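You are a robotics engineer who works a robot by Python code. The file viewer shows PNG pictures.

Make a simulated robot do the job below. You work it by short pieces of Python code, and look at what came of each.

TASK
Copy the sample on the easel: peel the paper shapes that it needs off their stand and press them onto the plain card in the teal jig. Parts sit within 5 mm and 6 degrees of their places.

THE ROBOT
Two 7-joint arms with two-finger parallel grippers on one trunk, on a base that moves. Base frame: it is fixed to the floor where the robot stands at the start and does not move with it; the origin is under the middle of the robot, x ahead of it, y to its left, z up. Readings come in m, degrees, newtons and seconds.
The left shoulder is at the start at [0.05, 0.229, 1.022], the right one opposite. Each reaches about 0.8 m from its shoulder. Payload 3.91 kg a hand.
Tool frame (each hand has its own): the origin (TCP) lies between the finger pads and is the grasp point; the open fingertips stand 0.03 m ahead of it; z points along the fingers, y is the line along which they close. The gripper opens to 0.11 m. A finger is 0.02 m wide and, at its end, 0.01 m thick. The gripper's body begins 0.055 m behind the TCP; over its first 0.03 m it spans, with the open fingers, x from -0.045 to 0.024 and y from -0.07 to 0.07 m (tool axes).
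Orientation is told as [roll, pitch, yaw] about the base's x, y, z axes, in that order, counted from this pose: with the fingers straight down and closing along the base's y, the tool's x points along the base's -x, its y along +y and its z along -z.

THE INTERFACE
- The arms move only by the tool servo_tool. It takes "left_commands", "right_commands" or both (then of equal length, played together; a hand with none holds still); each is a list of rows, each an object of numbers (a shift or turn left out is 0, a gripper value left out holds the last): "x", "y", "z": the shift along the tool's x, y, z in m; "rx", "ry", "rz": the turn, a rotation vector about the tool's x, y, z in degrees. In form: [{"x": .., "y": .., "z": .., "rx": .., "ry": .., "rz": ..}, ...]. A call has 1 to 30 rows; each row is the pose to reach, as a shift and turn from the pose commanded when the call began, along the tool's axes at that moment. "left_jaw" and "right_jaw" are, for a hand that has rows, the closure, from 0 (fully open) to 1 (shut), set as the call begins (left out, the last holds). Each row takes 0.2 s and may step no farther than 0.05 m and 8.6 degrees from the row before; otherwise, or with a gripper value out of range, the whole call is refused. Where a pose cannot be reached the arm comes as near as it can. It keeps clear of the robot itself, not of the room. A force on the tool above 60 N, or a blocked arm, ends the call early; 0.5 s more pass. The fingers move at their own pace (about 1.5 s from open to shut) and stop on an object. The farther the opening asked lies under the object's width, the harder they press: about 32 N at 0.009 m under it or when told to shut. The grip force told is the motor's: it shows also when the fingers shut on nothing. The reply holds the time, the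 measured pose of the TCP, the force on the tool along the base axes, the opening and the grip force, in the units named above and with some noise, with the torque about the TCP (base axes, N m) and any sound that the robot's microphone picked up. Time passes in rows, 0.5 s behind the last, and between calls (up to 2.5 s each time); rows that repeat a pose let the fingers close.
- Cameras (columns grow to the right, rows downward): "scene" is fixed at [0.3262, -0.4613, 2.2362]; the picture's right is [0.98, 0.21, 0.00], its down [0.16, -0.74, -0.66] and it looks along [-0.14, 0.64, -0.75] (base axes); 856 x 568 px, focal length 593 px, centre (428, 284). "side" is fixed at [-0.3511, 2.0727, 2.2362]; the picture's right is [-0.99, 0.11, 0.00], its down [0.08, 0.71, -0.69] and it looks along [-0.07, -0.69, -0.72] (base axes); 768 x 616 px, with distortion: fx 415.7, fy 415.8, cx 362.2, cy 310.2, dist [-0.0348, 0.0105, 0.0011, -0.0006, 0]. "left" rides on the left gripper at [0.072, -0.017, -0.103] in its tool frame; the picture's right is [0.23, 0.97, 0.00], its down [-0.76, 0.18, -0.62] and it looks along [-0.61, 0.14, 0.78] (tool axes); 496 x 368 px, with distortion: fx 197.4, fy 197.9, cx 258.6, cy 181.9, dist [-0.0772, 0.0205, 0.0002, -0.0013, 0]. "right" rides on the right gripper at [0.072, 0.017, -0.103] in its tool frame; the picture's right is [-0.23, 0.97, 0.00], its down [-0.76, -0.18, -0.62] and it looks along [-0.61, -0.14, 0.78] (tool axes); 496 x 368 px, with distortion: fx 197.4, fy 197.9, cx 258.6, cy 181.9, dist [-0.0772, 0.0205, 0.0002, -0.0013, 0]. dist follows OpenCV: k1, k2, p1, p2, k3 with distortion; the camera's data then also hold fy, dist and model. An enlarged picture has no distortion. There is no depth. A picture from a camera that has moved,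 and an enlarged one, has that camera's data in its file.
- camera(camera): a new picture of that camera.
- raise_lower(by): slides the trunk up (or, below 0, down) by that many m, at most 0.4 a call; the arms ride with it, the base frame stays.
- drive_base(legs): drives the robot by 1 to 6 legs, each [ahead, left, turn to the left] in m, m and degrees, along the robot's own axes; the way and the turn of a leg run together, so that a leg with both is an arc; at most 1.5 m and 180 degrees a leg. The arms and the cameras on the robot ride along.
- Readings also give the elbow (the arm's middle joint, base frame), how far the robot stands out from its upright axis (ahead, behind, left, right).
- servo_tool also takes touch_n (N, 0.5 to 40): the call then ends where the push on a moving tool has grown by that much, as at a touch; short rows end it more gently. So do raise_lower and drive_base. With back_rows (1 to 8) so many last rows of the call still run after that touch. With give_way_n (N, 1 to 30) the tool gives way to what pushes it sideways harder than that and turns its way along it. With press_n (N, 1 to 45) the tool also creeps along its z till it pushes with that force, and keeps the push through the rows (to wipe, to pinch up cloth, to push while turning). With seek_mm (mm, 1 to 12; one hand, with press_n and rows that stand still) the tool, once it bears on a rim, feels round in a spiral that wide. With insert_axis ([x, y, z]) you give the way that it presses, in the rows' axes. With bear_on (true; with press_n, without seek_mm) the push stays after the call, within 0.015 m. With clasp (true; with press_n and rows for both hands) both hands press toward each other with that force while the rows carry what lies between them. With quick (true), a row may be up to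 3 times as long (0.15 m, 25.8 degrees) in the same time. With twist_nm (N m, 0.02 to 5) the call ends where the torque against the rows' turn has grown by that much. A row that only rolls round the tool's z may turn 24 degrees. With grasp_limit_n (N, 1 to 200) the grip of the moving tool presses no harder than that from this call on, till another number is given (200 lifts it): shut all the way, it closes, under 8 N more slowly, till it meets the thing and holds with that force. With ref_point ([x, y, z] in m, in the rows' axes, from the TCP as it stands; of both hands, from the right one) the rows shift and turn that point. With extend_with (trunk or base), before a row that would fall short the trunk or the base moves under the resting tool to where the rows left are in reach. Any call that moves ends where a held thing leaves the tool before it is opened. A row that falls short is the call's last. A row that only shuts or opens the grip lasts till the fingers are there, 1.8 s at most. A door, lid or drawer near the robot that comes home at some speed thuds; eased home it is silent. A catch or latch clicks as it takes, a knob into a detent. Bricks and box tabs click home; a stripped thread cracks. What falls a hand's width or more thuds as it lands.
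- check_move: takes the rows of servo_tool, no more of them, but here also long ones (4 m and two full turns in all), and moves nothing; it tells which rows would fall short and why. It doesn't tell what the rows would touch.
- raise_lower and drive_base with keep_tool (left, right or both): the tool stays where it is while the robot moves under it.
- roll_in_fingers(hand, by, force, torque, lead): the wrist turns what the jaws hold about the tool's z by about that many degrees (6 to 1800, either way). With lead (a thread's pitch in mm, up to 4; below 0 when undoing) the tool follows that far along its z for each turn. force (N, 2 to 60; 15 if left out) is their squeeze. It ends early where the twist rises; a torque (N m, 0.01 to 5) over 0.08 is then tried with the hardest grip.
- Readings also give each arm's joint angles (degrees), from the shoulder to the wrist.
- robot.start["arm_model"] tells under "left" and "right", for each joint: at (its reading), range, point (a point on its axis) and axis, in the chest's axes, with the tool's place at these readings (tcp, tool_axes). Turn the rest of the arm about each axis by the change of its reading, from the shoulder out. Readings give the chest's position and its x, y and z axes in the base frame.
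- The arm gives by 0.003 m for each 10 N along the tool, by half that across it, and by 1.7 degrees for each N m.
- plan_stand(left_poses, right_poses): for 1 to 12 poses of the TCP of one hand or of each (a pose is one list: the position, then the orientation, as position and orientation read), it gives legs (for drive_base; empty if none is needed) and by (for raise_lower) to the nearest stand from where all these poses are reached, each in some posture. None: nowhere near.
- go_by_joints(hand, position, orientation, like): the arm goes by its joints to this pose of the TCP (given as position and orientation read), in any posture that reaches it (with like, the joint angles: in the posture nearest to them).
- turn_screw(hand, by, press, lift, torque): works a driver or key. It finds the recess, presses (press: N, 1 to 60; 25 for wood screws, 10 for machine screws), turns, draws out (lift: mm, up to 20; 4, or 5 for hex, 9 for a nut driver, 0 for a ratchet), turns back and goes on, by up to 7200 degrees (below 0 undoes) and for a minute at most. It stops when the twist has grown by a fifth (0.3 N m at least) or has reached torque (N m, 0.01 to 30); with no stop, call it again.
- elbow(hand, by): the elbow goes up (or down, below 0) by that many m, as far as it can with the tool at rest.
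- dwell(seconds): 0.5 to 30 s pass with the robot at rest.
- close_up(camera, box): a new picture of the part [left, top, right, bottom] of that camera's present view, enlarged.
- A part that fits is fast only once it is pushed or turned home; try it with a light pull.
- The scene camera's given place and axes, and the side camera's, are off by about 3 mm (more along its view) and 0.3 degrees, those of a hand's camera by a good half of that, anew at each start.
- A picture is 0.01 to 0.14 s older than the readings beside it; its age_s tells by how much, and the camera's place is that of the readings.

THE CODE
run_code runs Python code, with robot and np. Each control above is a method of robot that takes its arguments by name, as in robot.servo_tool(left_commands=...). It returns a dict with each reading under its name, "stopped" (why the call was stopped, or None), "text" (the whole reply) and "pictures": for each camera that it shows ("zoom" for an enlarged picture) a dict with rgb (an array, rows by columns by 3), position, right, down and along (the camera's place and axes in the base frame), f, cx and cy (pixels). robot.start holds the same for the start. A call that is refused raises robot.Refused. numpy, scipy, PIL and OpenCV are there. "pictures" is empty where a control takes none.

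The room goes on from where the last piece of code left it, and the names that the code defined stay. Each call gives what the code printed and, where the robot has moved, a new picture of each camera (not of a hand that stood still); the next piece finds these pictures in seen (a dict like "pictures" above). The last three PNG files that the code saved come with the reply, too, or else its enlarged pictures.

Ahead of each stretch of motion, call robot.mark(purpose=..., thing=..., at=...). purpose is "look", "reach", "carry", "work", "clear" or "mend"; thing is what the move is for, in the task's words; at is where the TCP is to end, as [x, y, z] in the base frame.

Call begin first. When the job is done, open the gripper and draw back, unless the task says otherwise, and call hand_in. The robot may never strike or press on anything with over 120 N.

Request:
begin()

```text
The code runs in /workdir/runs/start0.
t: 0.0
left_position: [0.3024, 0.3296, 1.1665]
left_orientation: [0.0, -0.1, -0.1]
left_contact_force: [0.4, 0.2, 0.1]
left_ft_torque: [0.0, 0.01, 0.0]
left_opening: 0.11
left_grasp_force: 0.1
left_joint angles: [4.4, 133.6, 29.8, 97.7, 141.4, -109.2, 27.5]
left_elbow: [0.0502, 0.4469, 1.2425]
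right_position: [0.4139, 0.0384, 1.168]
right_orientation: [0.0, 0.1, -0.1]
right_contact_force: [-0.5, -0.1, -0.1]
right_ft_torque: [0.01, 0.01, 0.0]
right_opening: 0.1099
right_grasp_force: 0.0
right_joint angles: [129.7, -2.3, -84.0, 53.2, -58.1, 115.2, -115.0]
right_elbow: [0.2861, -0.1959, 1.2177]
trunk travel left (down, up): [-0.242, 0.261]
robot x, y, heading: [-0.0006, -0.0016, 0.3]
stands out: [0.46, 0.295, 0.52, 0.295]
chest position: [0.0004, -0.0003, 1.0214]
chest axes: [[1.0, 0.0, 0.0], [0.0, 1.0, 0.0], [0.0, 0.0, 1.0]]
at 0 s; pictures: scene, right, left, side
```

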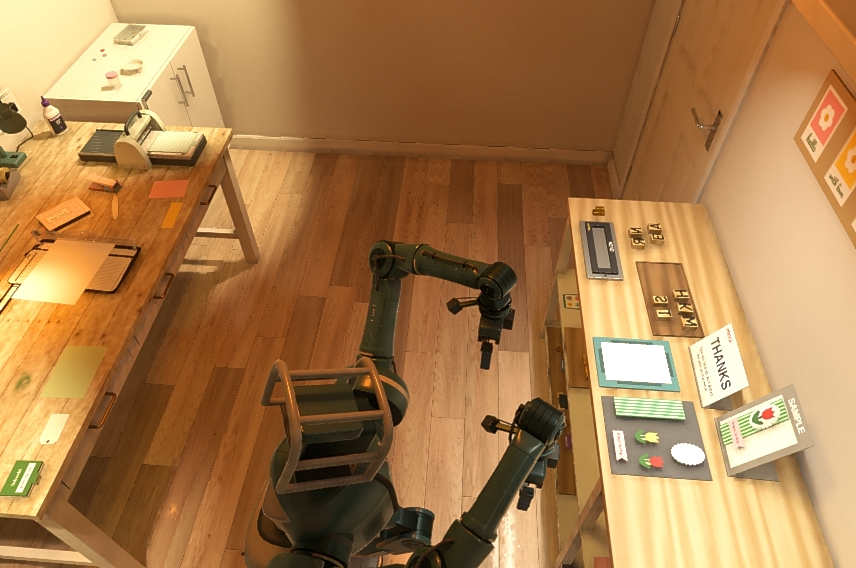

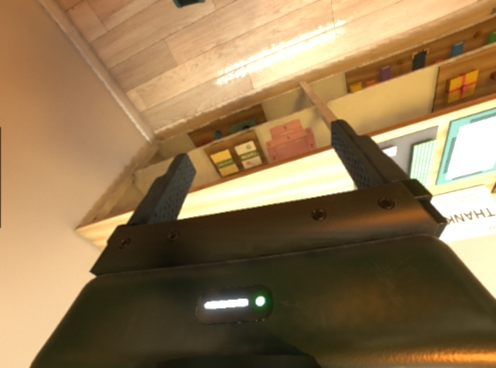

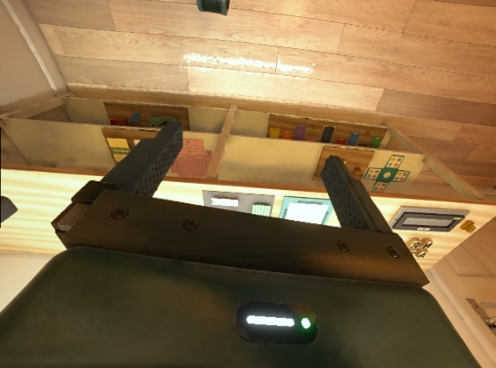

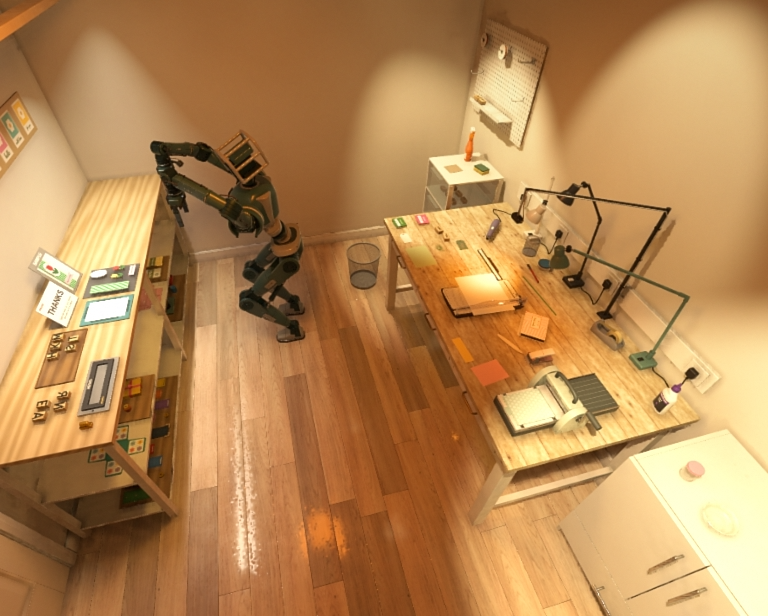

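```python
from PIL import Image
print(robot.start.keys())
def zoom(cam, box, name):
    r = robot.close_up(camera=cam, box=box)
    p = r['pictures']['zoom']
    Image.fromarray(p['rgb']).save(name)
    return p
z1 = zoom('scene',[590,380,730,490],'z1.png')
z2 = zoom('scene',[700,370,830,490],'z2.png')
z3 = zoom('scene',[580,315,700,410],'z3.png')
print({k:(v if k!='rgb' else v.shape) for k,v in z1.items()})
print(robot.start['arm_model'])
```

```text
dict_keys(['stopped', 'text', 't', 'left_position', 'left_orientation', 'left_contact_force', 'left_ft_torque', 'left_opening', 'left_grasp_force', 'left_joint angles', 'left_elbow', 'right_position', 'right_orientation', 'right_contact_force', 'right_ft_torque', 'right_opening', 'right_grasp_force', 'right_joint angles', 'right_elbow', 'trunk travel left (down, up)', 'robot x, y, heading', 'stands out', 'chest position', 'chest axes', 'pictures', 'arm_model'])
{'position': array([ 0.3262, -0.4613,  2.2362]), 'right': array([0.9771, 0.2128, 0.    ]), 'down': array([ 0.1602, -0.7353, -0.6586]), 'along': array([-0.1402,  0.6435, -0.7525]), 'f': 3062.2, 'cx': -770.0, 'cy': -495.7, 'age_s': 0.087, 'rgb': (568, 856, 3)}
{'left': {'at': [4.35, 133.58, 29.76, 97.67, 141.39, -109.19, 27.49], 'range': [[-66.0, 170.0], [-23.0, 147.0], [-147.0, 147.0], [2.0, 144.0], [-164.0, 164.0], [-115.0, 115.0], [-172.0, 172.0]], 'point': [[0.05, 0.1646, 0.0], [0.05, 0.229, 0.0], [0.0451, 0.2964, 0.0639], [0.0506, 0.4467, 0.2216], [0.1322, 0.4183, 0.2679], [0.3031, 0.3294, 0.335], [0.3031, 0.3294, 0.28]], 'axis': [[0.0, -1.0, 0.0], [0.9971, 0.0, 0.0759], [0.0523, -0.7244, -0.6874], [0.5426, 0.5985, -0.5894], [-0.8379, 0.4357, -0.3288], [-0.4614, -0.8872, 0.0], [-0.0001, 0.0001, 1.0]], 'slides': [False, False, False, False, False, False, False], 'tcp':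 [0.3031, 0.3294, 0.145], 'tool_axes': [[-1.0, -0.0002, -0.0001], [-0.0002, 1.0, -0.0001], [0.0001, -0.0001, -1.0]]}, 'right': {'at': [129.67, -2.33, -84.04, 53.22, -58.09, 115.16, -114.99], 'range': [[-66.0, 170.0], [-23.0, 147.0], [-147.0, 147.0], [2.0, 144.0], [-164.0, 164.0], [-115.0, 115.0], [-172.0, 172.0]], 'point': [[0.05, -0.1646, 0.0], [0.05, -0.229, 0.0], [0.1215, -0.2252, 0.0593], [0.2865, -0.1965, 0.1988], [0.3367, -0.129, 0.2492], [0.4147, 0.0383, 0.336], [0.4147, 0.0383, 0.281]], 'axis': [[0.0, -1.0, 0.0], [0.6384, 0.0, -0.7697], [0.7691, 0.0407, 0.6379], [-0.6317, -0.1038, 0.7682], [0.3824, 0.8203, 0.4253], [-0.9063, 0.4226, -0.0001], [0.0001, 0.0, -1.0]], 'slides': [False, False, False, False, False, False, False], 'tcp': [0.4147, 0.0383, 0.146], 'tool_axes': [[-1.0, 0.0001, -0.0001], [0.0001, 1.0, 0.0], [0.0001, 0.0, -1.0]]}}
at 0 s; pictures: z1.png, z2.png, z3.png
```

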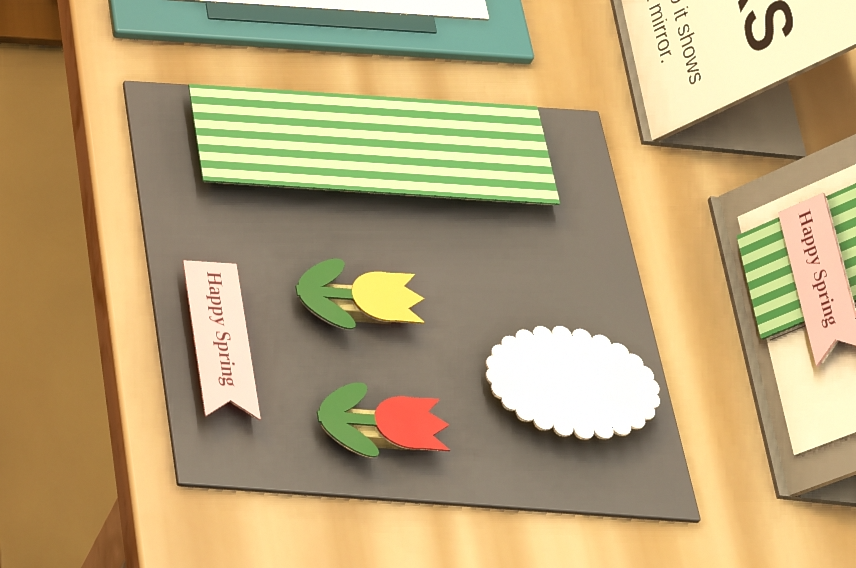

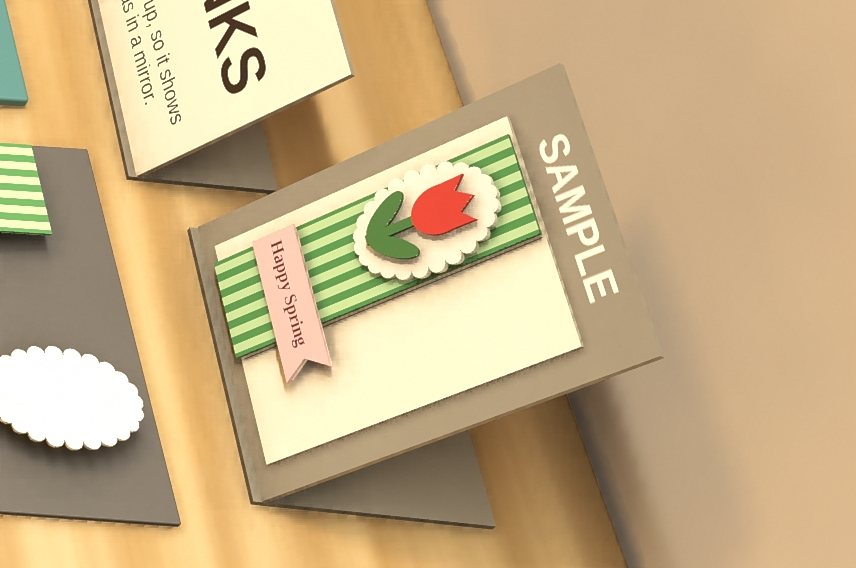

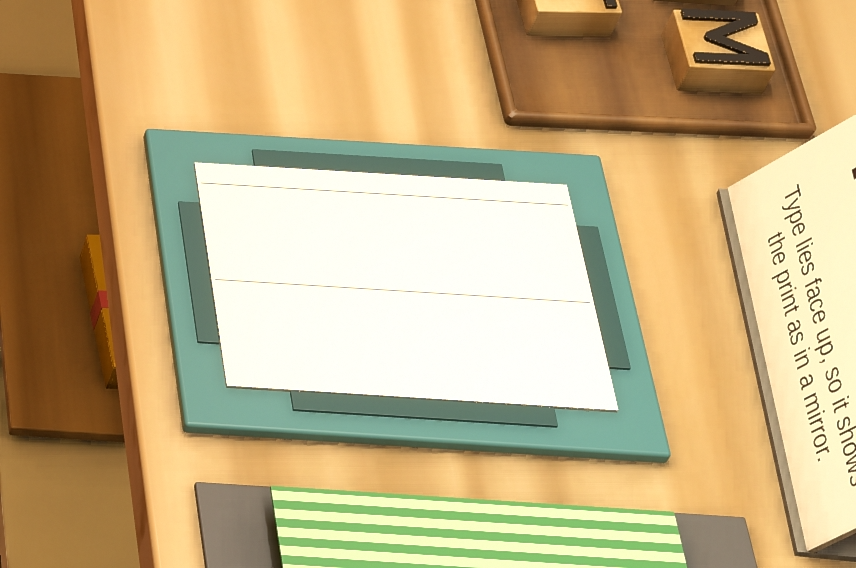

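```python
s1 = zoom('side',[78,255,148,305],'s1.png')
s2 = zoom('side',[20,240,90,300],'s2.png')
s3 = zoom('side',[70,285,140,335],'s3.png')
print({k:(v if k!='rgb' else v.shape) for k,v in s1.items()})
```

```text
{'position': array([-0.3511,  2.0727,  2.2362]), 'right': array([-0.9943,  0.1065,  0.    ]), 'down': array([ 0.0766,  0.7149, -0.695 ]), 'along': array([-0.074, -0.691, -0.719]), 'f': 4410.6, 'cx': 3058.0, 'cy': 633.9, 'age_s': 0.032, 'rgb': (614, 768, 3)}
at 0 s; pictures: s1.png, s2.png, s3.png
```

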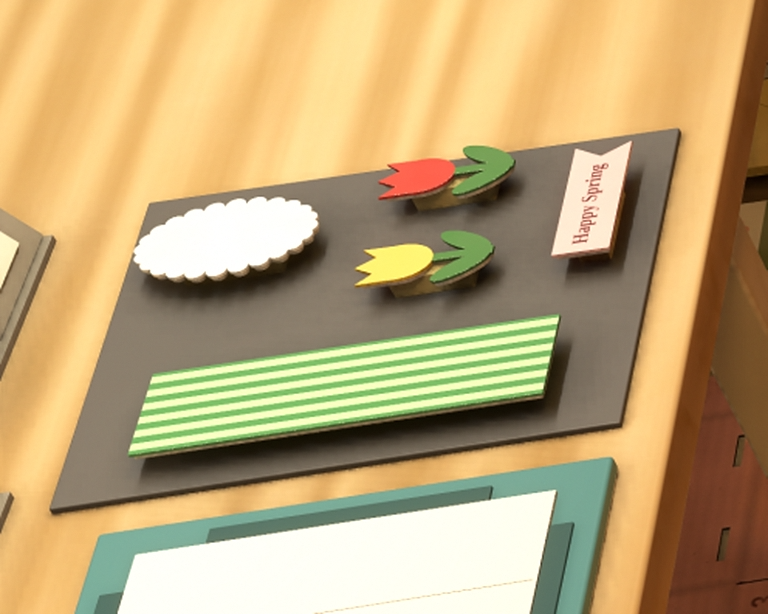

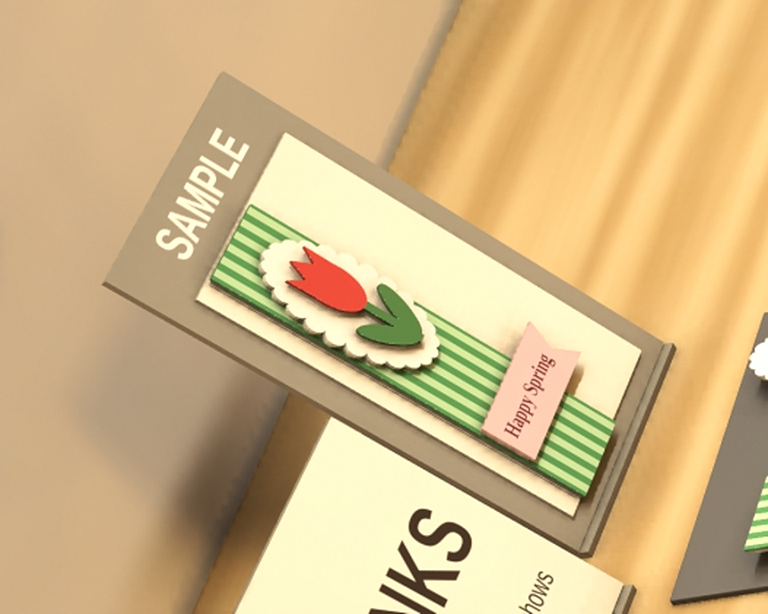

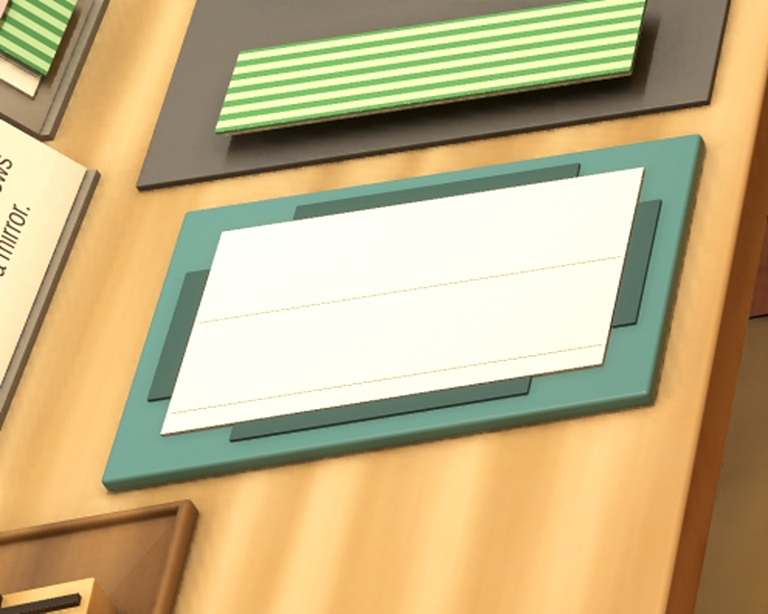

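```python
import cv2
np.set_printoptions(precision=4, suppress=True, linewidth=160)
def ray(p, uv):
    u,v = uv
    if 'dist' in p and p.get('dist') is not None:
        K=np.array([[p['f'],0,p['cx']],[0,p.get('fy',p['f']),p['cy']],[0,0,1.]])
        x,y = cv2.undistortPoints(np.array([[[u,v]]],float),K,np.array(p['dist'],float))[0,0]
    else:
        x=(u-p['cx'])/p['f']; y=(v-p['cy'])/p['f']
    d = np.array(p['along'])+x*np.array(p['right'])+y*np.array(p['down'])
    return np.array(p['position'],float), d/np.linalg.norm(d)
def tri(*obs):
    A=np.zeros((3,3));b=np.zeros(3);rs=[]
    for p,uv in obs:
        o,d=ray(p,uv); M=np.eye(3)-np.outer(d,d); A+=M;b+=M@o; rs.append((o,d))
    X=np.linalg.solve(A,b)
    e=[np.linalg.norm(np.cross(X-o,d)) for o,d in rs]
    return X,np.array(e)
def onz(p,uv,z):
    o,d=ray(p,uv); return o+d*(z-o[2])/d[2]
def proj(p,X):
    X=np.atleast_2d(X)-np.array(p['position'])
    c=np.stack([X@np.array(p['right']),X@np.array(p['down']),X@np.array(p['along'])],1)
    if 'dist' in p and p.get('dist') is not None:
        K=np.array([[p['f'],0,p['cx']],[0,p.get('fy',p['f']),p['cy']],[0,0,1.]])
        return cv2.projectPoints(c,np.zeros(3),np.zeros(3),K,np.array(p['dist'],float))[0][:,0]
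    return np.stack([p['cx']+p['f']*c[:,0]/c[:,2],p['cy']+p['f']*c[:,1]/c[:,2]],1)
pairs={
 'card near-left':((z3,(195,162)),(s3,(603,364))),
 'card far-left':((z3,(567,184)),(s3,(162,434))),
 'card far-right':((z3,(618,410)),(s3,(222,232))),
 'card near-right':((z3,(227,386)),(s3,(643,168))),
 'strip nl':((z1,(190,85)),(s1,(543,396))),
 'strip fl':((z1,(538,107)),(s1,(129,455))),
 'strip fr':((z1,(559,204)),(s1,(152,375))),
 'strip nr':((z1,(203,181)),(s1,(559,315))),
 'stand nl':((z1,(124,81)),(s1,(621,424))),
 'stand fl':((z1,(598,111)),(s1,(51,510))),
 'stand fr':((z1,(699,519)),(s1,(149,203))),
 'stand nr':((z1,(177,483)),(s1,(679,128))),
 'ban nl':((z1,(184,261)),(s1,(611,249))),
 'ban fl':((z1,(236,264)),(s1,(552,256))),
 'ban fr':((z1,(260,418)),(s1,(575,149))),
 'ban nr':((z1,(206,415)),(s1,(632,141))),
 'red tip m':((z1,(449,423)),(s1,(379,181))),
 'sample bl':((z2,(215,246)),(s2,(574,515))),
 'sample tl':((z2,(508,117)),(s2,(196,299))),
 'sample tr':((z2,(582,346)),(s2,(286,133))),
 'sample br':((z2,(267,463)),(s2,(640,350))),
}
for k,v in pairs.items():
    print(k,*tri(*v))
```

```text
card near-left [0.6092 0.6337 0.8286] [0.0065 0.0065]
card far-left [0.785  0.6582 0.8297] [0.0064 0.0064]
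card far-right [0.8027 0.5324 0.8296] [0.0065 0.0065]
card near-right [0.627  0.5077 0.8285] [0.0066 0.0066]
strip nl [0.6454 0.4516 0.8373] [0.006 0.006]
strip fl [0.8209 0.4755 0.8394] [0.0058 0.0058]
strip fr [0.8285 0.4205 0.8393] [0.0064 0.0064]
strip nr [0.6526 0.3955 0.8385] [0.0064 0.0064]
stand nl [0.6149 0.4569 0.8215] [0.0061 0.0061]
stand fl [0.8573 0.4909 0.8228] [0.0059 0.0059]
stand fr [0.8875 0.2718 0.8237] [0.0058 0.0058]
stand nr [0.645  0.2374 0.8226] [0.0059 0.0059]
ban nl [0.6429 0.348  0.8379] [0.0055 0.0055]
ban fl [0.6685 0.3515 0.8388] [0.0059 0.0059]
ban fr [0.6797 0.2708 0.8394] [0.0058 0.0058]
ban nr [0.6541 0.2668 0.8391] [0.0055 0.0055]
red tip m [0.7678 0.287  0.8402] [0.0054 0.0054]
sample bl [0.9174 0.4349 0.8347] [0.0058 0.0058]
sample tl [1.0062 0.4447 0.9886] [0.0056 0.0056]
sample tr [1.0188 0.3188 0.9885] [0.005 0.005]
sample br [0.9308 0.3095 0.8349] [0.0057 0.0057]
at 0 s; pictures: none, as the robot has not moved
```

```python
a1 = zoom('scene',[718,390,802,472],'a1.png')
a2 = zoom('side',[30,246,84,294],'a2.png')
a3 = zoom('side',[105,260,141,286],'a3.png')
print(a1['f'],a2['f'],a3['f'])
```

```text
4107.8 5204.5 6071.9
at 0 s; pictures: a1.png, a2.png, a3.png
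```

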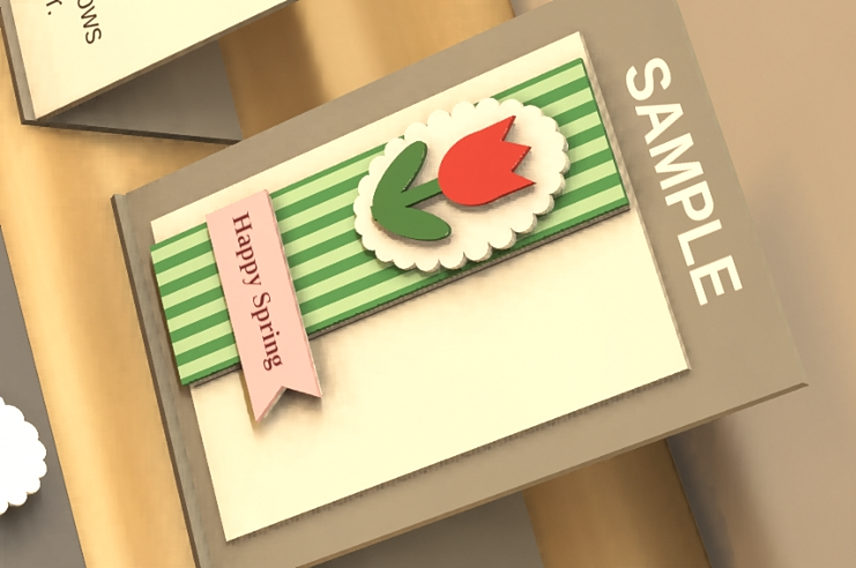

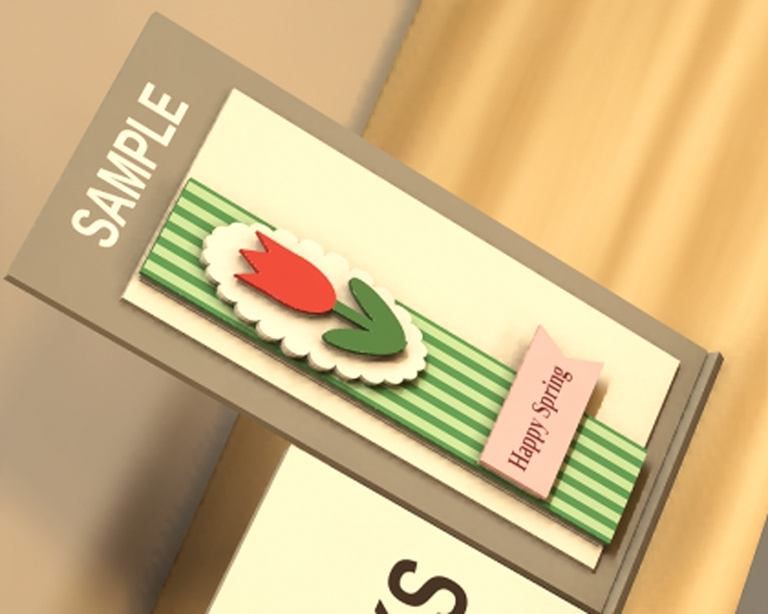

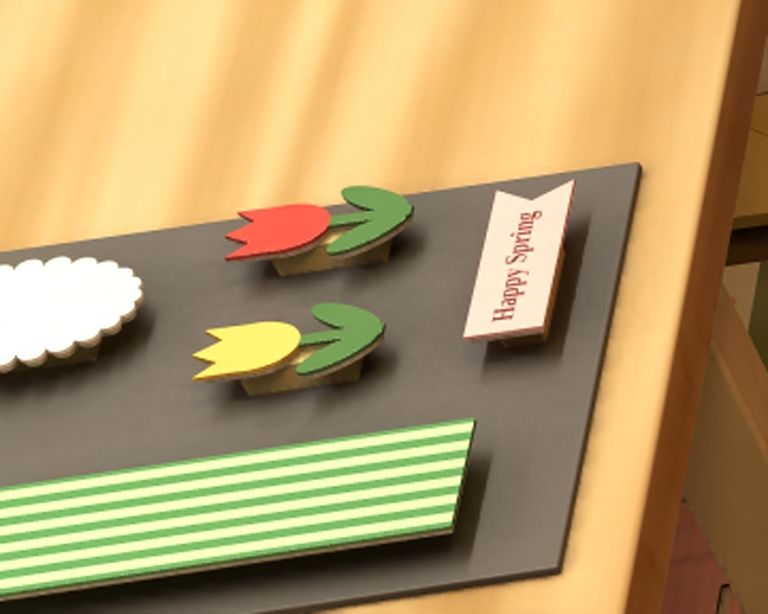

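```python
from scipy.spatial.transform import Rotation as Ro
from scipy.optimize import least_squares
def adj(p,rv,t=(0,0,0)):
    R=Ro.from_rotvec(rv).as_matrix(); q=dict(p)
    for k in('right','down','along'): q[k]=R@np.array(p[k])
    q['position']=np.array(p['position'])+np.array(t); return q
def res(x):
    r=[]
    for k,((pa,ua),(pb,ub)) in pairs.items():
        A=adj(pa,x[0:3],x[3:6]);B=adj(pb,x[6:9],x[9:12])
        X,_=tri((A,ua),(B,ub)); r+=list(proj(A,X)[0]-ua)+list(proj(B,X)[0]-ub)
    r+=list(x[0:3]/0.004)+list(x[3:6]/0.003)+list(x[6:9]/0.004)+list(x[9:12]/0.003)
    return np.array(r)
sol=least_squares(res,np.zeros(12),x_scale=0.003); cx_=sol.x; print(cx_, np.sqrt(np.mean(sol.fun[:-12]**2)))
SC=lambda p:adj(p,cx_[0:3],cx_[3:6]); SD=lambda p:adj(p,cx_[6:9],cx_[9:12])
P={k:tri((SC(a[0]),a[1]),(SD(b[0]),b[1]))[0] for k,(a,b) in pairs.items()}
for k in P: print(k,P[k])
sp={'bl':((151,221),(594,568)),'tl':((579,32),(121,297)),'tr':((689,369),(234,89)),'br':((227,541),(679,362)),
'strip bl':((151,248),(609,543)),'strip tl':((581,58),(140,271)),'strip tr':((628,206),(190,179)),'strip br':((183,384),(646,450)),
'ban bl':((206,214),(546,495)),'ban tl':((266,189),(480,458)),'ban tr':((321,397),(540,325)),'ban br':((255,421),(604,363)),
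'tul l':((515,115),(235,275)),'tul m':((531,147),(239,250)),'tul r':((534,183),(257,231))}
S={k:tri((SC(a1),a),(SD(a2),b)) for k,(a,b) in sp.items()}
c0=np.mean([S[k][0] for k in('bl','tl','tr','br')],0)
eu=(S['br'][0]+S['tr'][0]-S['bl'][0]-S['tl'][0])/2; ev=(S['tl'][0]+S['tr'][0]-S['bl'][0]-S['br'][0])/2
print(np.linalg.norm(eu),np.linalg.norm(ev))
ev/=np.linalg.norm(ev); eu-=ev*(eu@ev); eu/=np.linalg.norm(eu); en=np.cross(eu,ev)
for k in S: print(k, np.array([eu,ev,en])@(S[k][0]-c0)*1000, S[k][1]*1000)
def rect(p,c,eu,ev,w,h,s=5000):
    us=(np.arange(int(w*s))-(w*s-1)/2)/s; vs=-(np.arange(int(h*s))-(h*s-1)/2)/s
    U,V=np.meshgrid(us,vs); X=c+U[...,None]*eu+V[...,None]*ev
    uv=proj(p,X.reshape(-1,3)).reshape(U.shape+(2,)).astype(np.float32)
    return cv2.remap(p['rgb'],uv[...,0],uv[...,1],cv2.INTER_CUBIC)
r1=rect(SC(a1),c0+en*0.0065,eu,ev,0.14,0.19,4000); r2=rect(SD(a2),c0+en*0.0065,eu,ev,0.14,0.19,4000)
Image.fromarray(np.hstack([r1,r2])).save('r.png')
```

```text
[ 0.002  -0.002  -0.0039  0.0009  0.0002  0.     -0.0019  0.0021 -0.0003 -0.0009 -0.0002 -0.    ] 0.42381325395763986
card near-left [0.6108 0.632  0.8316]
card far-left [0.7868 0.6559 0.8325]
card far-right [0.8041 0.5301 0.8325]
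card near-right [0.6283 0.506  0.8316]
strip nl [0.6465 0.4499 0.8405]
strip fl [0.8221 0.4733 0.8424]
strip fr [0.8296 0.4183 0.8424]
strip nr [0.6536 0.3939 0.8418]
stand nl [0.6161 0.4554 0.8248]
stand fl [0.8586 0.4886 0.8258]
stand fr [0.888  0.2696 0.827 ]
stand nr [0.6455 0.2361 0.8262]
ban nl [0.6438 0.3465 0.8413]
ban fl [0.6694 0.3499 0.8421]
ban fr [0.6803 0.2692 0.8429]
ban nr [0.6547 0.2654 0.8426]
red tip m [0.7684 0.2852 0.8435]
sample bl [0.9185 0.4325 0.8377]
sample tl [1.0075 0.4417 0.9911]
sample tr [1.0196 0.316  0.9912]
sample br [0.9315 0.3072 0.838 ]
0.12674286899232962 0.1777456244285038
bl [-63.3044 -88.6906   0.1428] [0.034 0.034]
tl [-63.4381  89.0048  -0.1428] [0.3301 0.3301]
tr [63.4381 88.7408  0.1428] [0.1393 0.1393]
br [ 63.3044 -89.055   -0.1428] [0.07 0.07]
strip bl [-50.9101 -88.915    3.5932] [0.0088 0.0088]
strip tl [-51.4379  88.9528   4.0497] [0.1845 0.1845]
strip tr [ 4.9144 88.3059  3.3432] [0.2307 0.2307]
strip br [  4.4163 -88.5221   4.1335] [0.1264 0.1264]
ban bl [-51.2375 -60.0981   8.918 ] [0.0051 0.0051]
ban tl [-51.1657 -34.6869   8.2716] [0.0703 0.0703]
ban tr [ 30.4616 -35.0647   7.7062] [0.2065 0.2065]
ban br [ 30.2533 -61.1385   8.4345] [0.1851 0.1851]
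tul l [-36.7216  64.6978  11.8831] [0.0972 0.0972]
tul m [-23.5745  66.8013  11.4922] [0.131 0.131]
tul r [-10.4779  64.5402  12.1405] [0.2308 0.2308]
at 0 s; pictures: r.png
```

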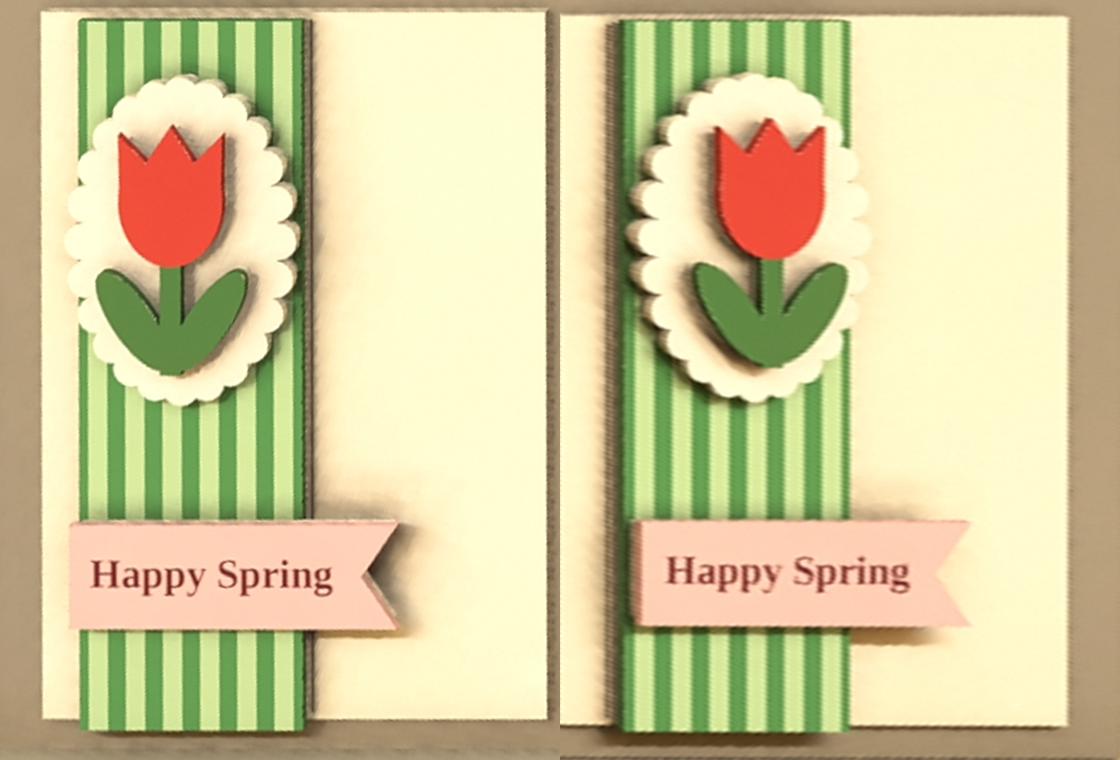

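```python
def grid(im,w,h,s,step=0.01,col=(0,0,255)):
    im=im.copy();H,W=im.shape[:2]
    ov=im.copy()
    for k in range(-50,51):
        x=int(round((W-1)/2+k*step*s)); y=int(round((H-1)/2-k*step*s))
        if 0<=x<W: cv2.line(ov,(x,0),(x,H),col,1); cv2.putText(im,str(int(round(k*step*1000))),(x+1,10),0,0.35,(0,0,0),1);cv2.putText(ov,str(int(round(k*step*1000))),(x+1,10),0,0.35,(0,0,0),1)
        if 0<=y<H: cv2.line(ov,(0,y),(W,y),col,1); cv2.putText(im,str(int(round(k*step*1000))),(1,y-1),0,0.35,(0,0,0),1);cv2.putText(ov,str(int(round(k*step*1000))),(1,y-1),0,0.35,(0,0,0),1)
    return cv2.addWeighted(im,0.65,ov,0.35,0)
cc=c0+eu*-0.0235+ev*0.035
ims=[grid(rect(p,cc+en*h,eu,ev,0.07,0.1,5000),0.07,0.1,5000) for h in (0.008,0.012) for p in (SC(a1),SD(a2))]
Image.fromarray(np.hstack(ims)).save('r.png')
th=np.radians(7.7); fv=np.array([np.cos(th),np.sin(th),0]); fu=np.array([np.sin(th),-np.cos(th),0])
st0=np.array([0.752,0.362,0.8422])
ims=[grid(rect(p,st0,fu,fv,0.24,0.27,3000),0.24,0.27,3000,0.02) for p in (SC(z1),SD(s1))]
Image.fromarray(np.hstack(ims)).save('r2.png')
cd0=np.mean([P[k] for k in P if k.startswith('card')],0);print(cd0)
ims=[grid(rect(p,cd0,fu,fv,0.18,0.24,3000),0.18,0.24,3000,0.02) for p in (SC(z3),SD(s3))]
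Image.fromarray(np.hstack(ims)).save('r3.png')
```

```text
[0.7075 0.581  0.8321]
at 0 s; pictures: r.png, r2.png, r3.png
```

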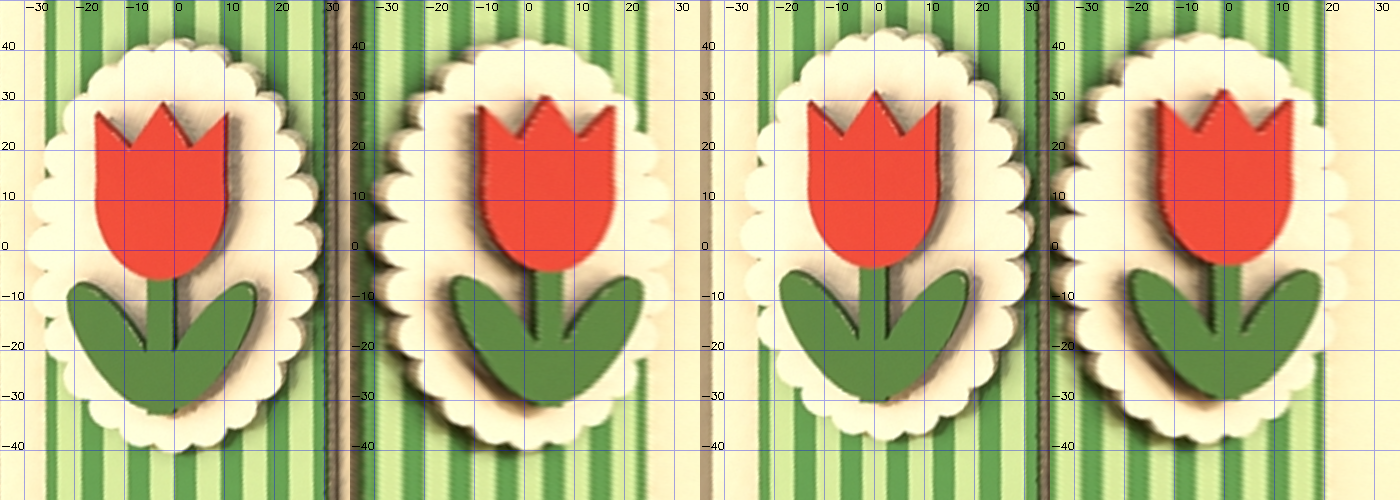

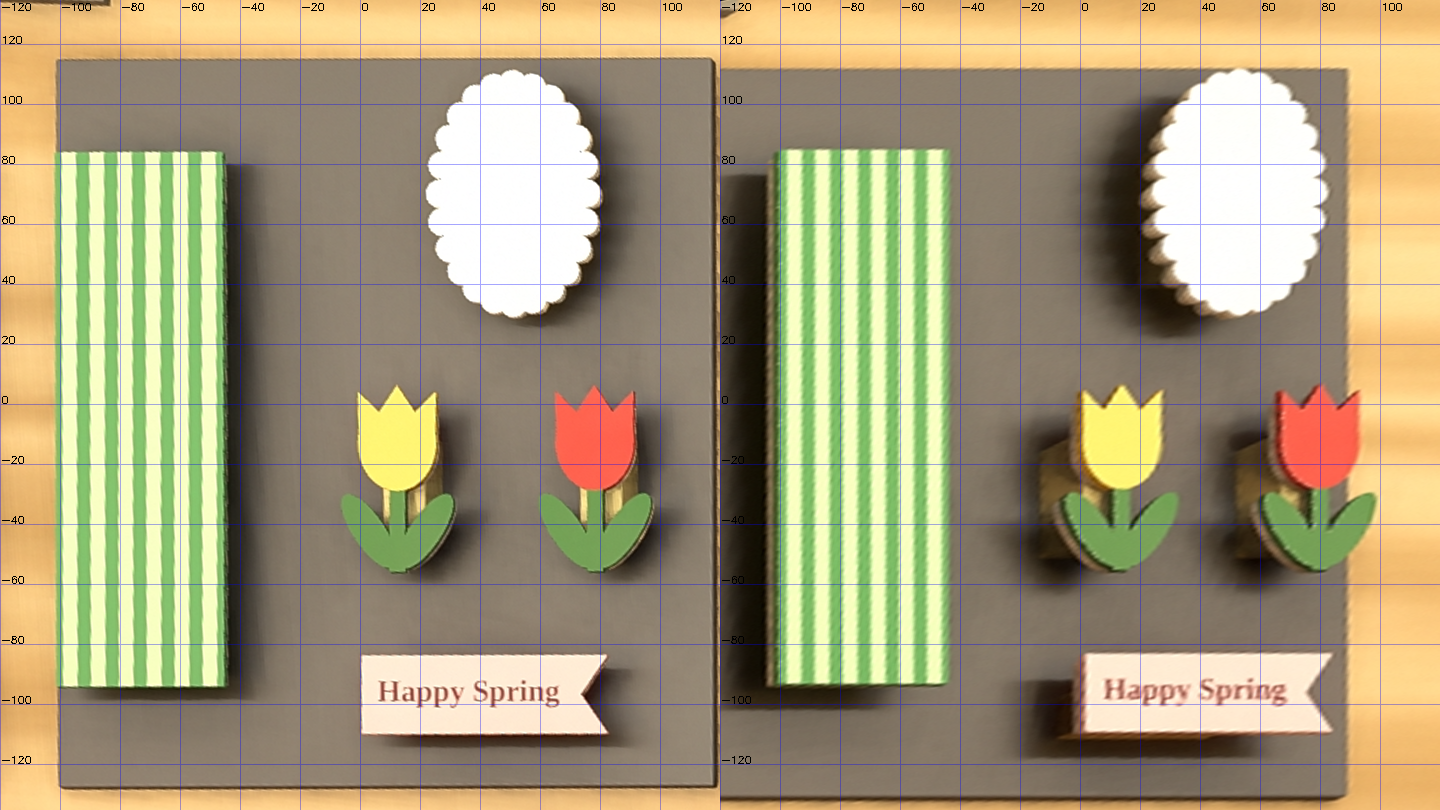

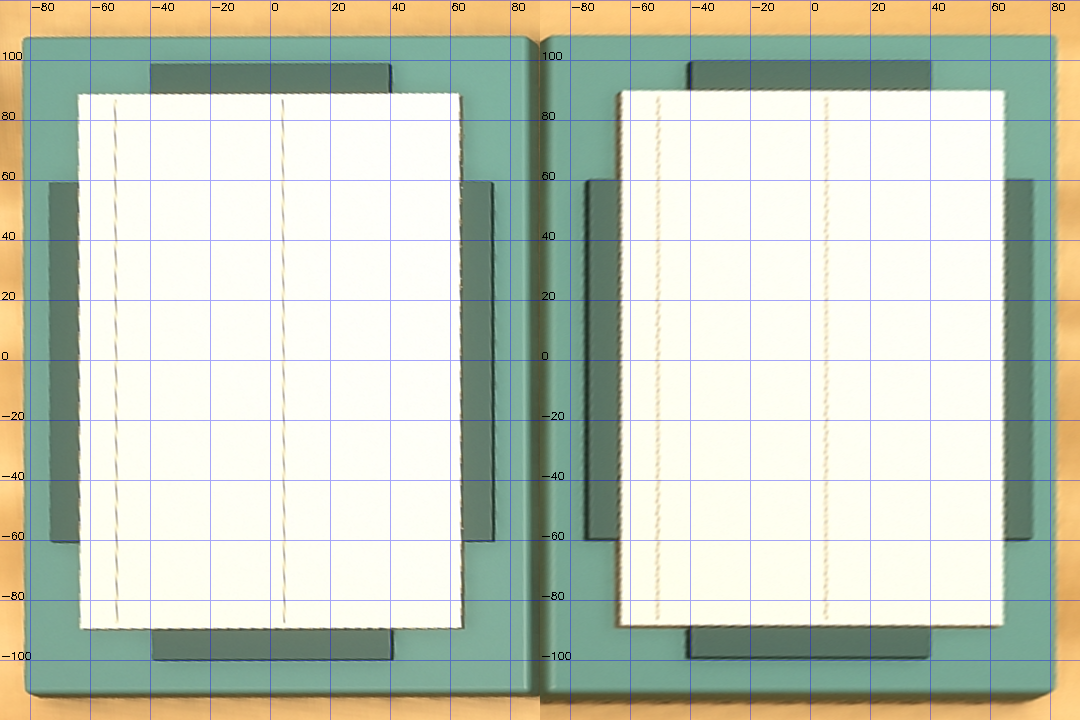

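```python
L0=robot.camera(camera='left'); print(L0.keys()); l0=L0['pictures']['left']; print({k:(v if k!='rgb' else v.shape) for k,v in l0.items()})
f1=zoom('left',[120,105,203,167],'f1.png'); f2=zoom('left',[300,140,383,202],'f2.png')
g=zoom('scene',[440,255,540,380],'g.png')
def W(o,u,v,z): 
    X=o+fu*u+fv*v; X=X.copy(); X[2]=z; return X
poses=[list(W(st0,-.073,-.005,.869))+[0,0,7.85],list(W(st0,.051,.070,.869))+[0,0,7.85],list(W(st0,.078,-.008,.869))+[0,0,7.85],list(W(st0,.041,-.097,.869))+[0,0,-82.15],
 list(W(cd0,-.0235,0,.863))+[0,0,7.85],list(W(cd0,-.0235,.07,.863))+[0,0,7.85],list(W(cd0,-.0105,-.048,.867))+[0,0,-82.15]]
print(np.array(poses))
print(robot.plan_stand(left_poses=[[float(a) for a in p] for p in poses])['text'])
for uv in [(569,198),(590,400),(612,566)]: print(onz(SC(robot.start['pictures']['scene']),uv,0.823))
```

```text
dict_keys(['stopped', 'text', 'taken', 'pictures'])
{'position': array([0.2315, 0.3122, 1.2698]), 'right': array([-0.227 ,  0.9739, -0.0003]), 'down': array([0.7602, 0.1774, 0.625 ]), 'along': array([ 0.6087,  0.1417, -0.7806]), 'f': 197.4, 'cx': 258.6, 'cy': 181.9, 'fy': 197.9, 'dist': array([-0.0772,  0.0205,  0.0002, -0.0013,  0.    ]), 'model': 'radial', 'age_s': 0.036, 'rgb': (368, 496, 3)}
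[[  0.7373   0.4337   0.869    0.       0.       7.85  ]
 [  0.8282   0.3208   0.869    0.       0.       7.85  ]
 [  0.7545   0.2836   0.869    0.       0.       7.85  ]
 [  0.6614   0.3084   0.869    0.       0.     -82.15  ]
 [  0.7043   0.6043   0.863    0.       0.       7.85  ]
 [  0.7737   0.6137   0.863    0.       0.       7.85  ]
 [  0.6585   0.585    0.867    0.       0.     -82.15  ]]
legs: [[0.3, 0.15, 0.0]]
by: 0.0
[0.4853 1.2681 0.823 ]
[0.5873 0.4366 0.823 ]
[0.6493 0.0182 0.823 ]
at 0 s; pictures: scene, side, f1.png, f2.png, g.png
```

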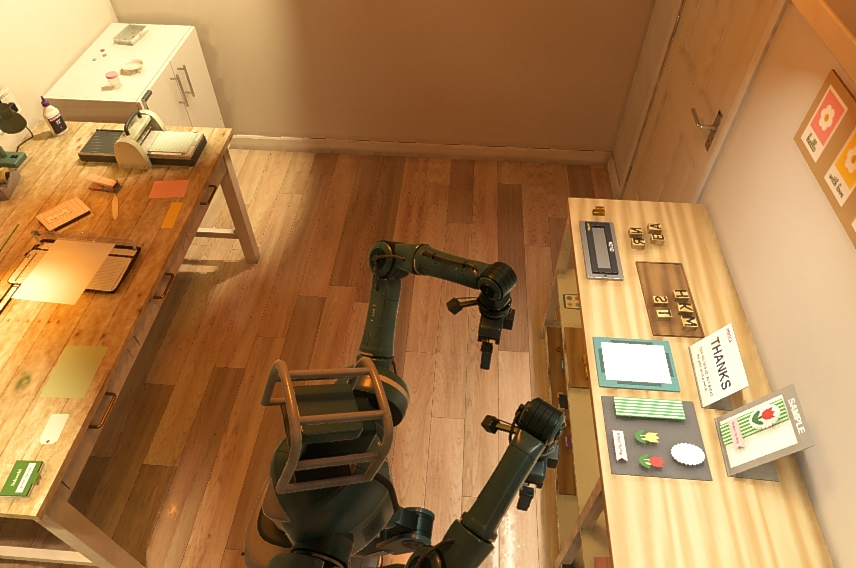

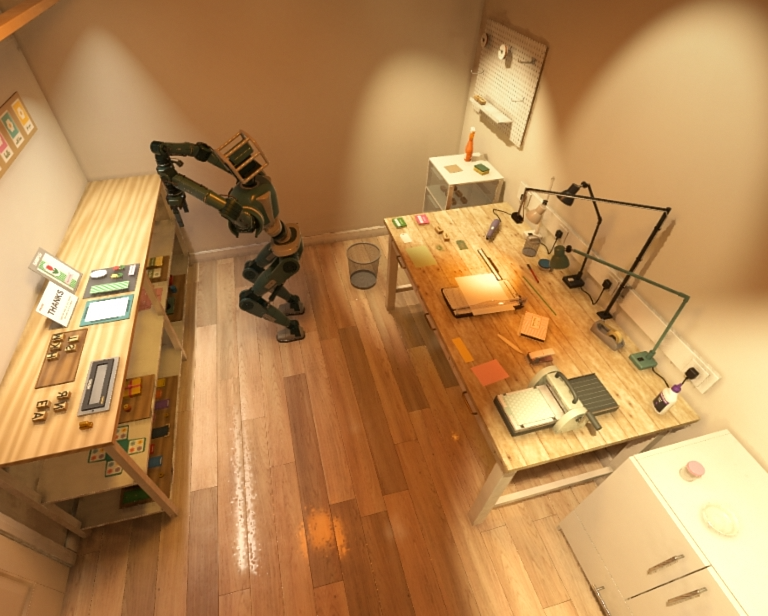

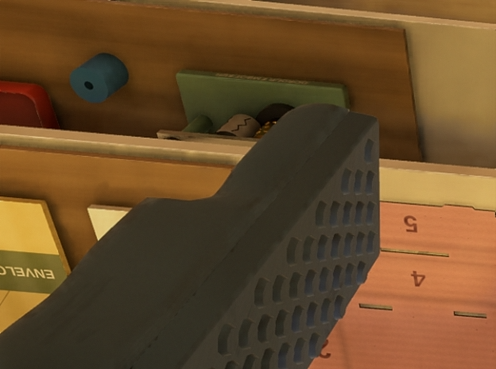

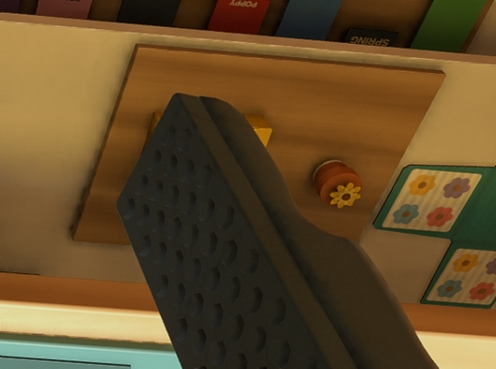

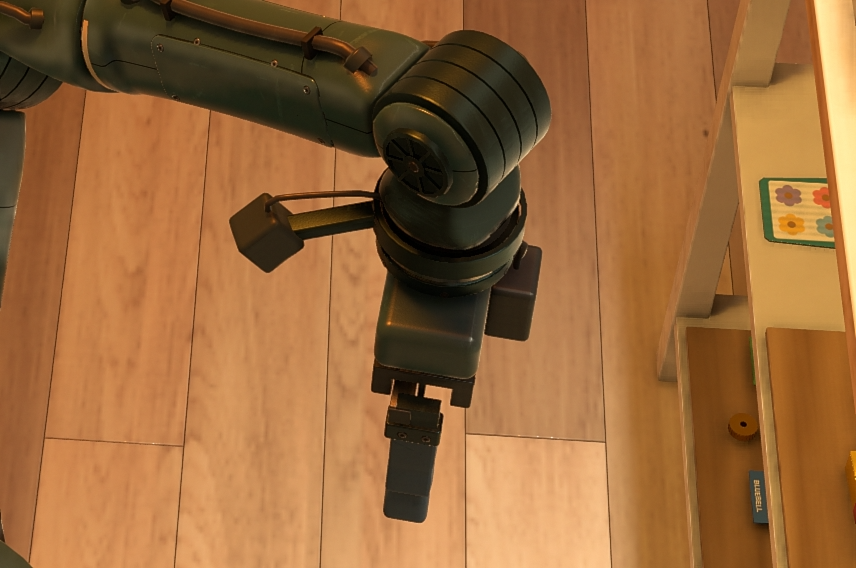

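```python
R0=np.diag([-1.,1,-1])
def Rof(o): return Ro.from_euler('xyz',o,degrees=True).as_matrix()@R0
st=robot.start
Rt=Rof(st['left_orientation']); pt=np.array(st['left_position'])
print('cam in tool',Rt.T@(l0['position']-pt),Rt.T@l0['right'],Rt.T@l0['down'],Rt.T@l0['along'])
for p,sy in((f1,-1),(f2,1)):
    print(p['f'],p['position'],proj(p,np.array([pt+Rt@np.array([sx*.01,sy*.055,.03]) for sx in(1,-1)])))
for p,sy,uvs in((f1,-1,[(378,118),(379,254)]),(f2,1,[(176,94),(117,204)])):
    for uv in uvs:
        o,d=ray(p,uv);o=Rt.T@(o-pt);d=Rt.T@d; print(o+d*(sy*.055-o[1])/d[1])
AM=st['arm_model']
def fk(q,h='left'):
    m=AM[h];T=np.eye(4);pts=[]
    for i in range(7):
        a=np.array(m['axis'][i]);a=a/np.linalg.norm(a);p=np.array(m['point'][i])
        pts.append(T[:3,:3]@p+T[:3,3])
        R=Ro.from_rotvec(a*np.radians(q[i]-m['at'][i])).as_matrix();M=np.eye(4);M[:3,:3]=R;M[:3,3]=p-R@p;T=T@M
    return T[:3,:3]@np.array(m['tcp'])+T[:3,3],T[:3,:3]@np.array(m['tool_axes']).T,pts
def ik(pos,R,base,q0,h='left',cz=1.0214):
    Rb=Ro.from_euler('z',base[2],degrees=True).as_matrix();pl=Rb.T@(np.array(pos)-np.array([base[0],base[1],cz]));Rl=Rb.T@R
    lo,hi=np.array(AM[h]['range']).T
    def r(q):
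        p,Rr,_=fk(q,h);return np.r_[(p-pl)*1000,np.degrees(Ro.from_matrix(Rr@Rl.T).as_rotvec())*3,(q-q0)*0.02]
    s=least_squares(r,np.clip(q0,lo+.1,hi-.1),bounds=(lo,hi));return s.x,np.linalg.norm(s.fun[:6])
for base in [(0.27,0.13,-10),(0.25,0.15,-15),(0.28,0.1,0)]:
    q=np.array(AM['left']['at']);print(base)
    Rb=Ro.from_euler('z',base[2],degrees=True).as_matrix()
    print(' right hand',Rb@np.array(st['right_position'])+[base[0],base[1],0],' left hand',Rb@pt+[base[0],base[1],0], 'edge gap',(np.array([.5873,.4366,0])-[base[0],base[1],0])@fv)
    for p in poses:
        q,e=ik(p[:3],Rof(p[3:]),base,q);print('  ',q.round(0),round(e,2),fk(q)[2][3][2]+1.02)
```

```text
cam in tool [ 0.0707 -0.0175 -0.1034] [ 0.2287  0.9735 -0.0001] [-0.761   0.1787 -0.6237] [-0.6071  0.1428  0.7817]
1104.6 [0.2315 0.3122 1.2698] [[399.1961  94.4815]
 [398.6777 237.3261]]
1121.5 [0.2315 0.3122 1.2698] [[183.5276  70.2238]
 [121.0261 187.7573]]
[ 0.0105 -0.055   0.0215]
[-0.0078 -0.055   0.0214]
[0.007  0.055  0.0287]
[-0.0121  0.055   0.0288]
(0.27, 0.13, -10)
 right hand [0.6843 0.0959 1.168 ]  left hand [0.625  0.4021 1.1665] edge gap 0.3555191337187659
   [-27. 123.  15. 108. 115. -67.  43.] 0.01 1.1667300478798546
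   [-50. 146.  32.  87. 128. -65.  44.] 0.01 1.175352723216271
   [-42. 146.  30. 105. 126. -59.  58.] 0.01 1.204279587185584
   [-36. 129.  34. 127. 111. -65. -16.] 0.01 1.175937397657978
   [ -6. 126. -25.  98. 127. -60.   9.] 0.01 1.1913700618778171
   [-27. 126.  -8.  80. 133. -64.   3.] 0.01 1.172318392154573
   [  9. 126. -34. 110. 120. -61. -75.] 0.02 1.193135387511521
(0.25, 0.15, -15)
 right hand [0.6597 0.08   1.168 ]  left hand [0.6274 0.3901 1.1665] edge gap 0.37265907400469683
   [-23. 120.  12. 108. 113. -69.  46.] 0.01 1.1566848116681188
   [-49. 143.  30.  86. 127. -65.  46.] 0.01 1.1720395620113495
   [-41. 144.  28. 104. 125. -60.  60.] 0.01 1.1998072019986834
   [-35. 127.  32. 127. 110. -67. -14.] 0.01 1.1705983596601157
   [ -2. 128. -32.  99. 130. -57.   9.] 0.01 1.2025388322291786
   [-21. 126. -16.  81. 135. -63.   4.] 0.01 1.1776179942605824
   [ 14. 128. -40. 111. 121. -59. -73.] 0.02 1.1992929210735417
(0.28, 0.1, 0)
 right hand [0.6939 0.1384 1.168 ]  left hand [0.5824 0.4296 1.1665] edge gap 0.3496288872841663
   [-39. 135.  23. 100. 123. -63.  35.] 0.01 1.1838718421410954
   [-66. 147.  57.  79. 114. -76.  45.] 1.63 1.1196261615784553
   [-61. 144.  57.  98. 112. -73.  60.] 0.01 1.1380993797121166
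   [-59. 128.  61. 121. 104. -77. -19.] 0.01 1.1187245139723694
   [-56. 102.  55.  88.  97. -89.  16.] 0.01 1.0566736935764218
   [-65. 117.  57.  68. 104. -85.   9.] 0.01 1.074916340208922
   [-58.  93.  63. 101.  93. -95. -68.] 0.01 1.0304419135768006
at 0 s; pictures: none, as the robot has not moved
```

```python
robot.mark(purpose='reach',thing='striped paper strip',at=[0.595,0.40,1.166])
a=np.radians(6);al=np.array([[np.cos(a),-np.sin(a)],[np.sin(a),np.cos(a)]])@np.array([0.23,0.14])
r=robot.drive_base(legs=[[float(al[0]),float(al[1]),-12.0]]);print(r['text'])
```

```text
t: 2.3
left_position: [0.5966, 0.3965, 1.1676]
left_orientation: [0.0, 0.0, -12.3]
left_contact_force: [-0.5, 0.2, 0.4]
left_ft_torque: [-0.01, -0.04, 0.02]
left_opening: 0.11
left_grasp_force: 0.0
left_joint angles: [4.4, 133.6, 29.8, 97.7, 141.4, -109.2, 27.5]
left_elbow: [0.377, 0.5652, 1.2451]
right_position: [0.6426, 0.087, 1.1678]
right_orientation: [0.0, 0.1, -12.3]
right_contact_force: [0.0, -1.3, -0.4]
right_ft_torque: [0.05, -0.04, 0.0]
right_opening: 0.1099
right_grasp_force: 0.1
right_joint angles: [129.7, -2.3, -84.0, 53.2, -58.1, 115.2, -115.0]
right_elbow: [0.4669, -0.1139, 1.2191]
trunk travel left (down, up): [-0.242, 0.261]
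robot x, y, heading: [0.2303, 0.1362, -12.4]
stands out: [0.46, 0.295, 0.521, 0.295]
chest position: [0.2305, 0.1388, 1.0203]
chest axes: [[0.9771, -0.2127, -0.0002], [0.2127, 0.9771, -0.0002], [0.0003, 0.0001, 1.0]]
at 2 s; pictures: scene, right, left, side
```

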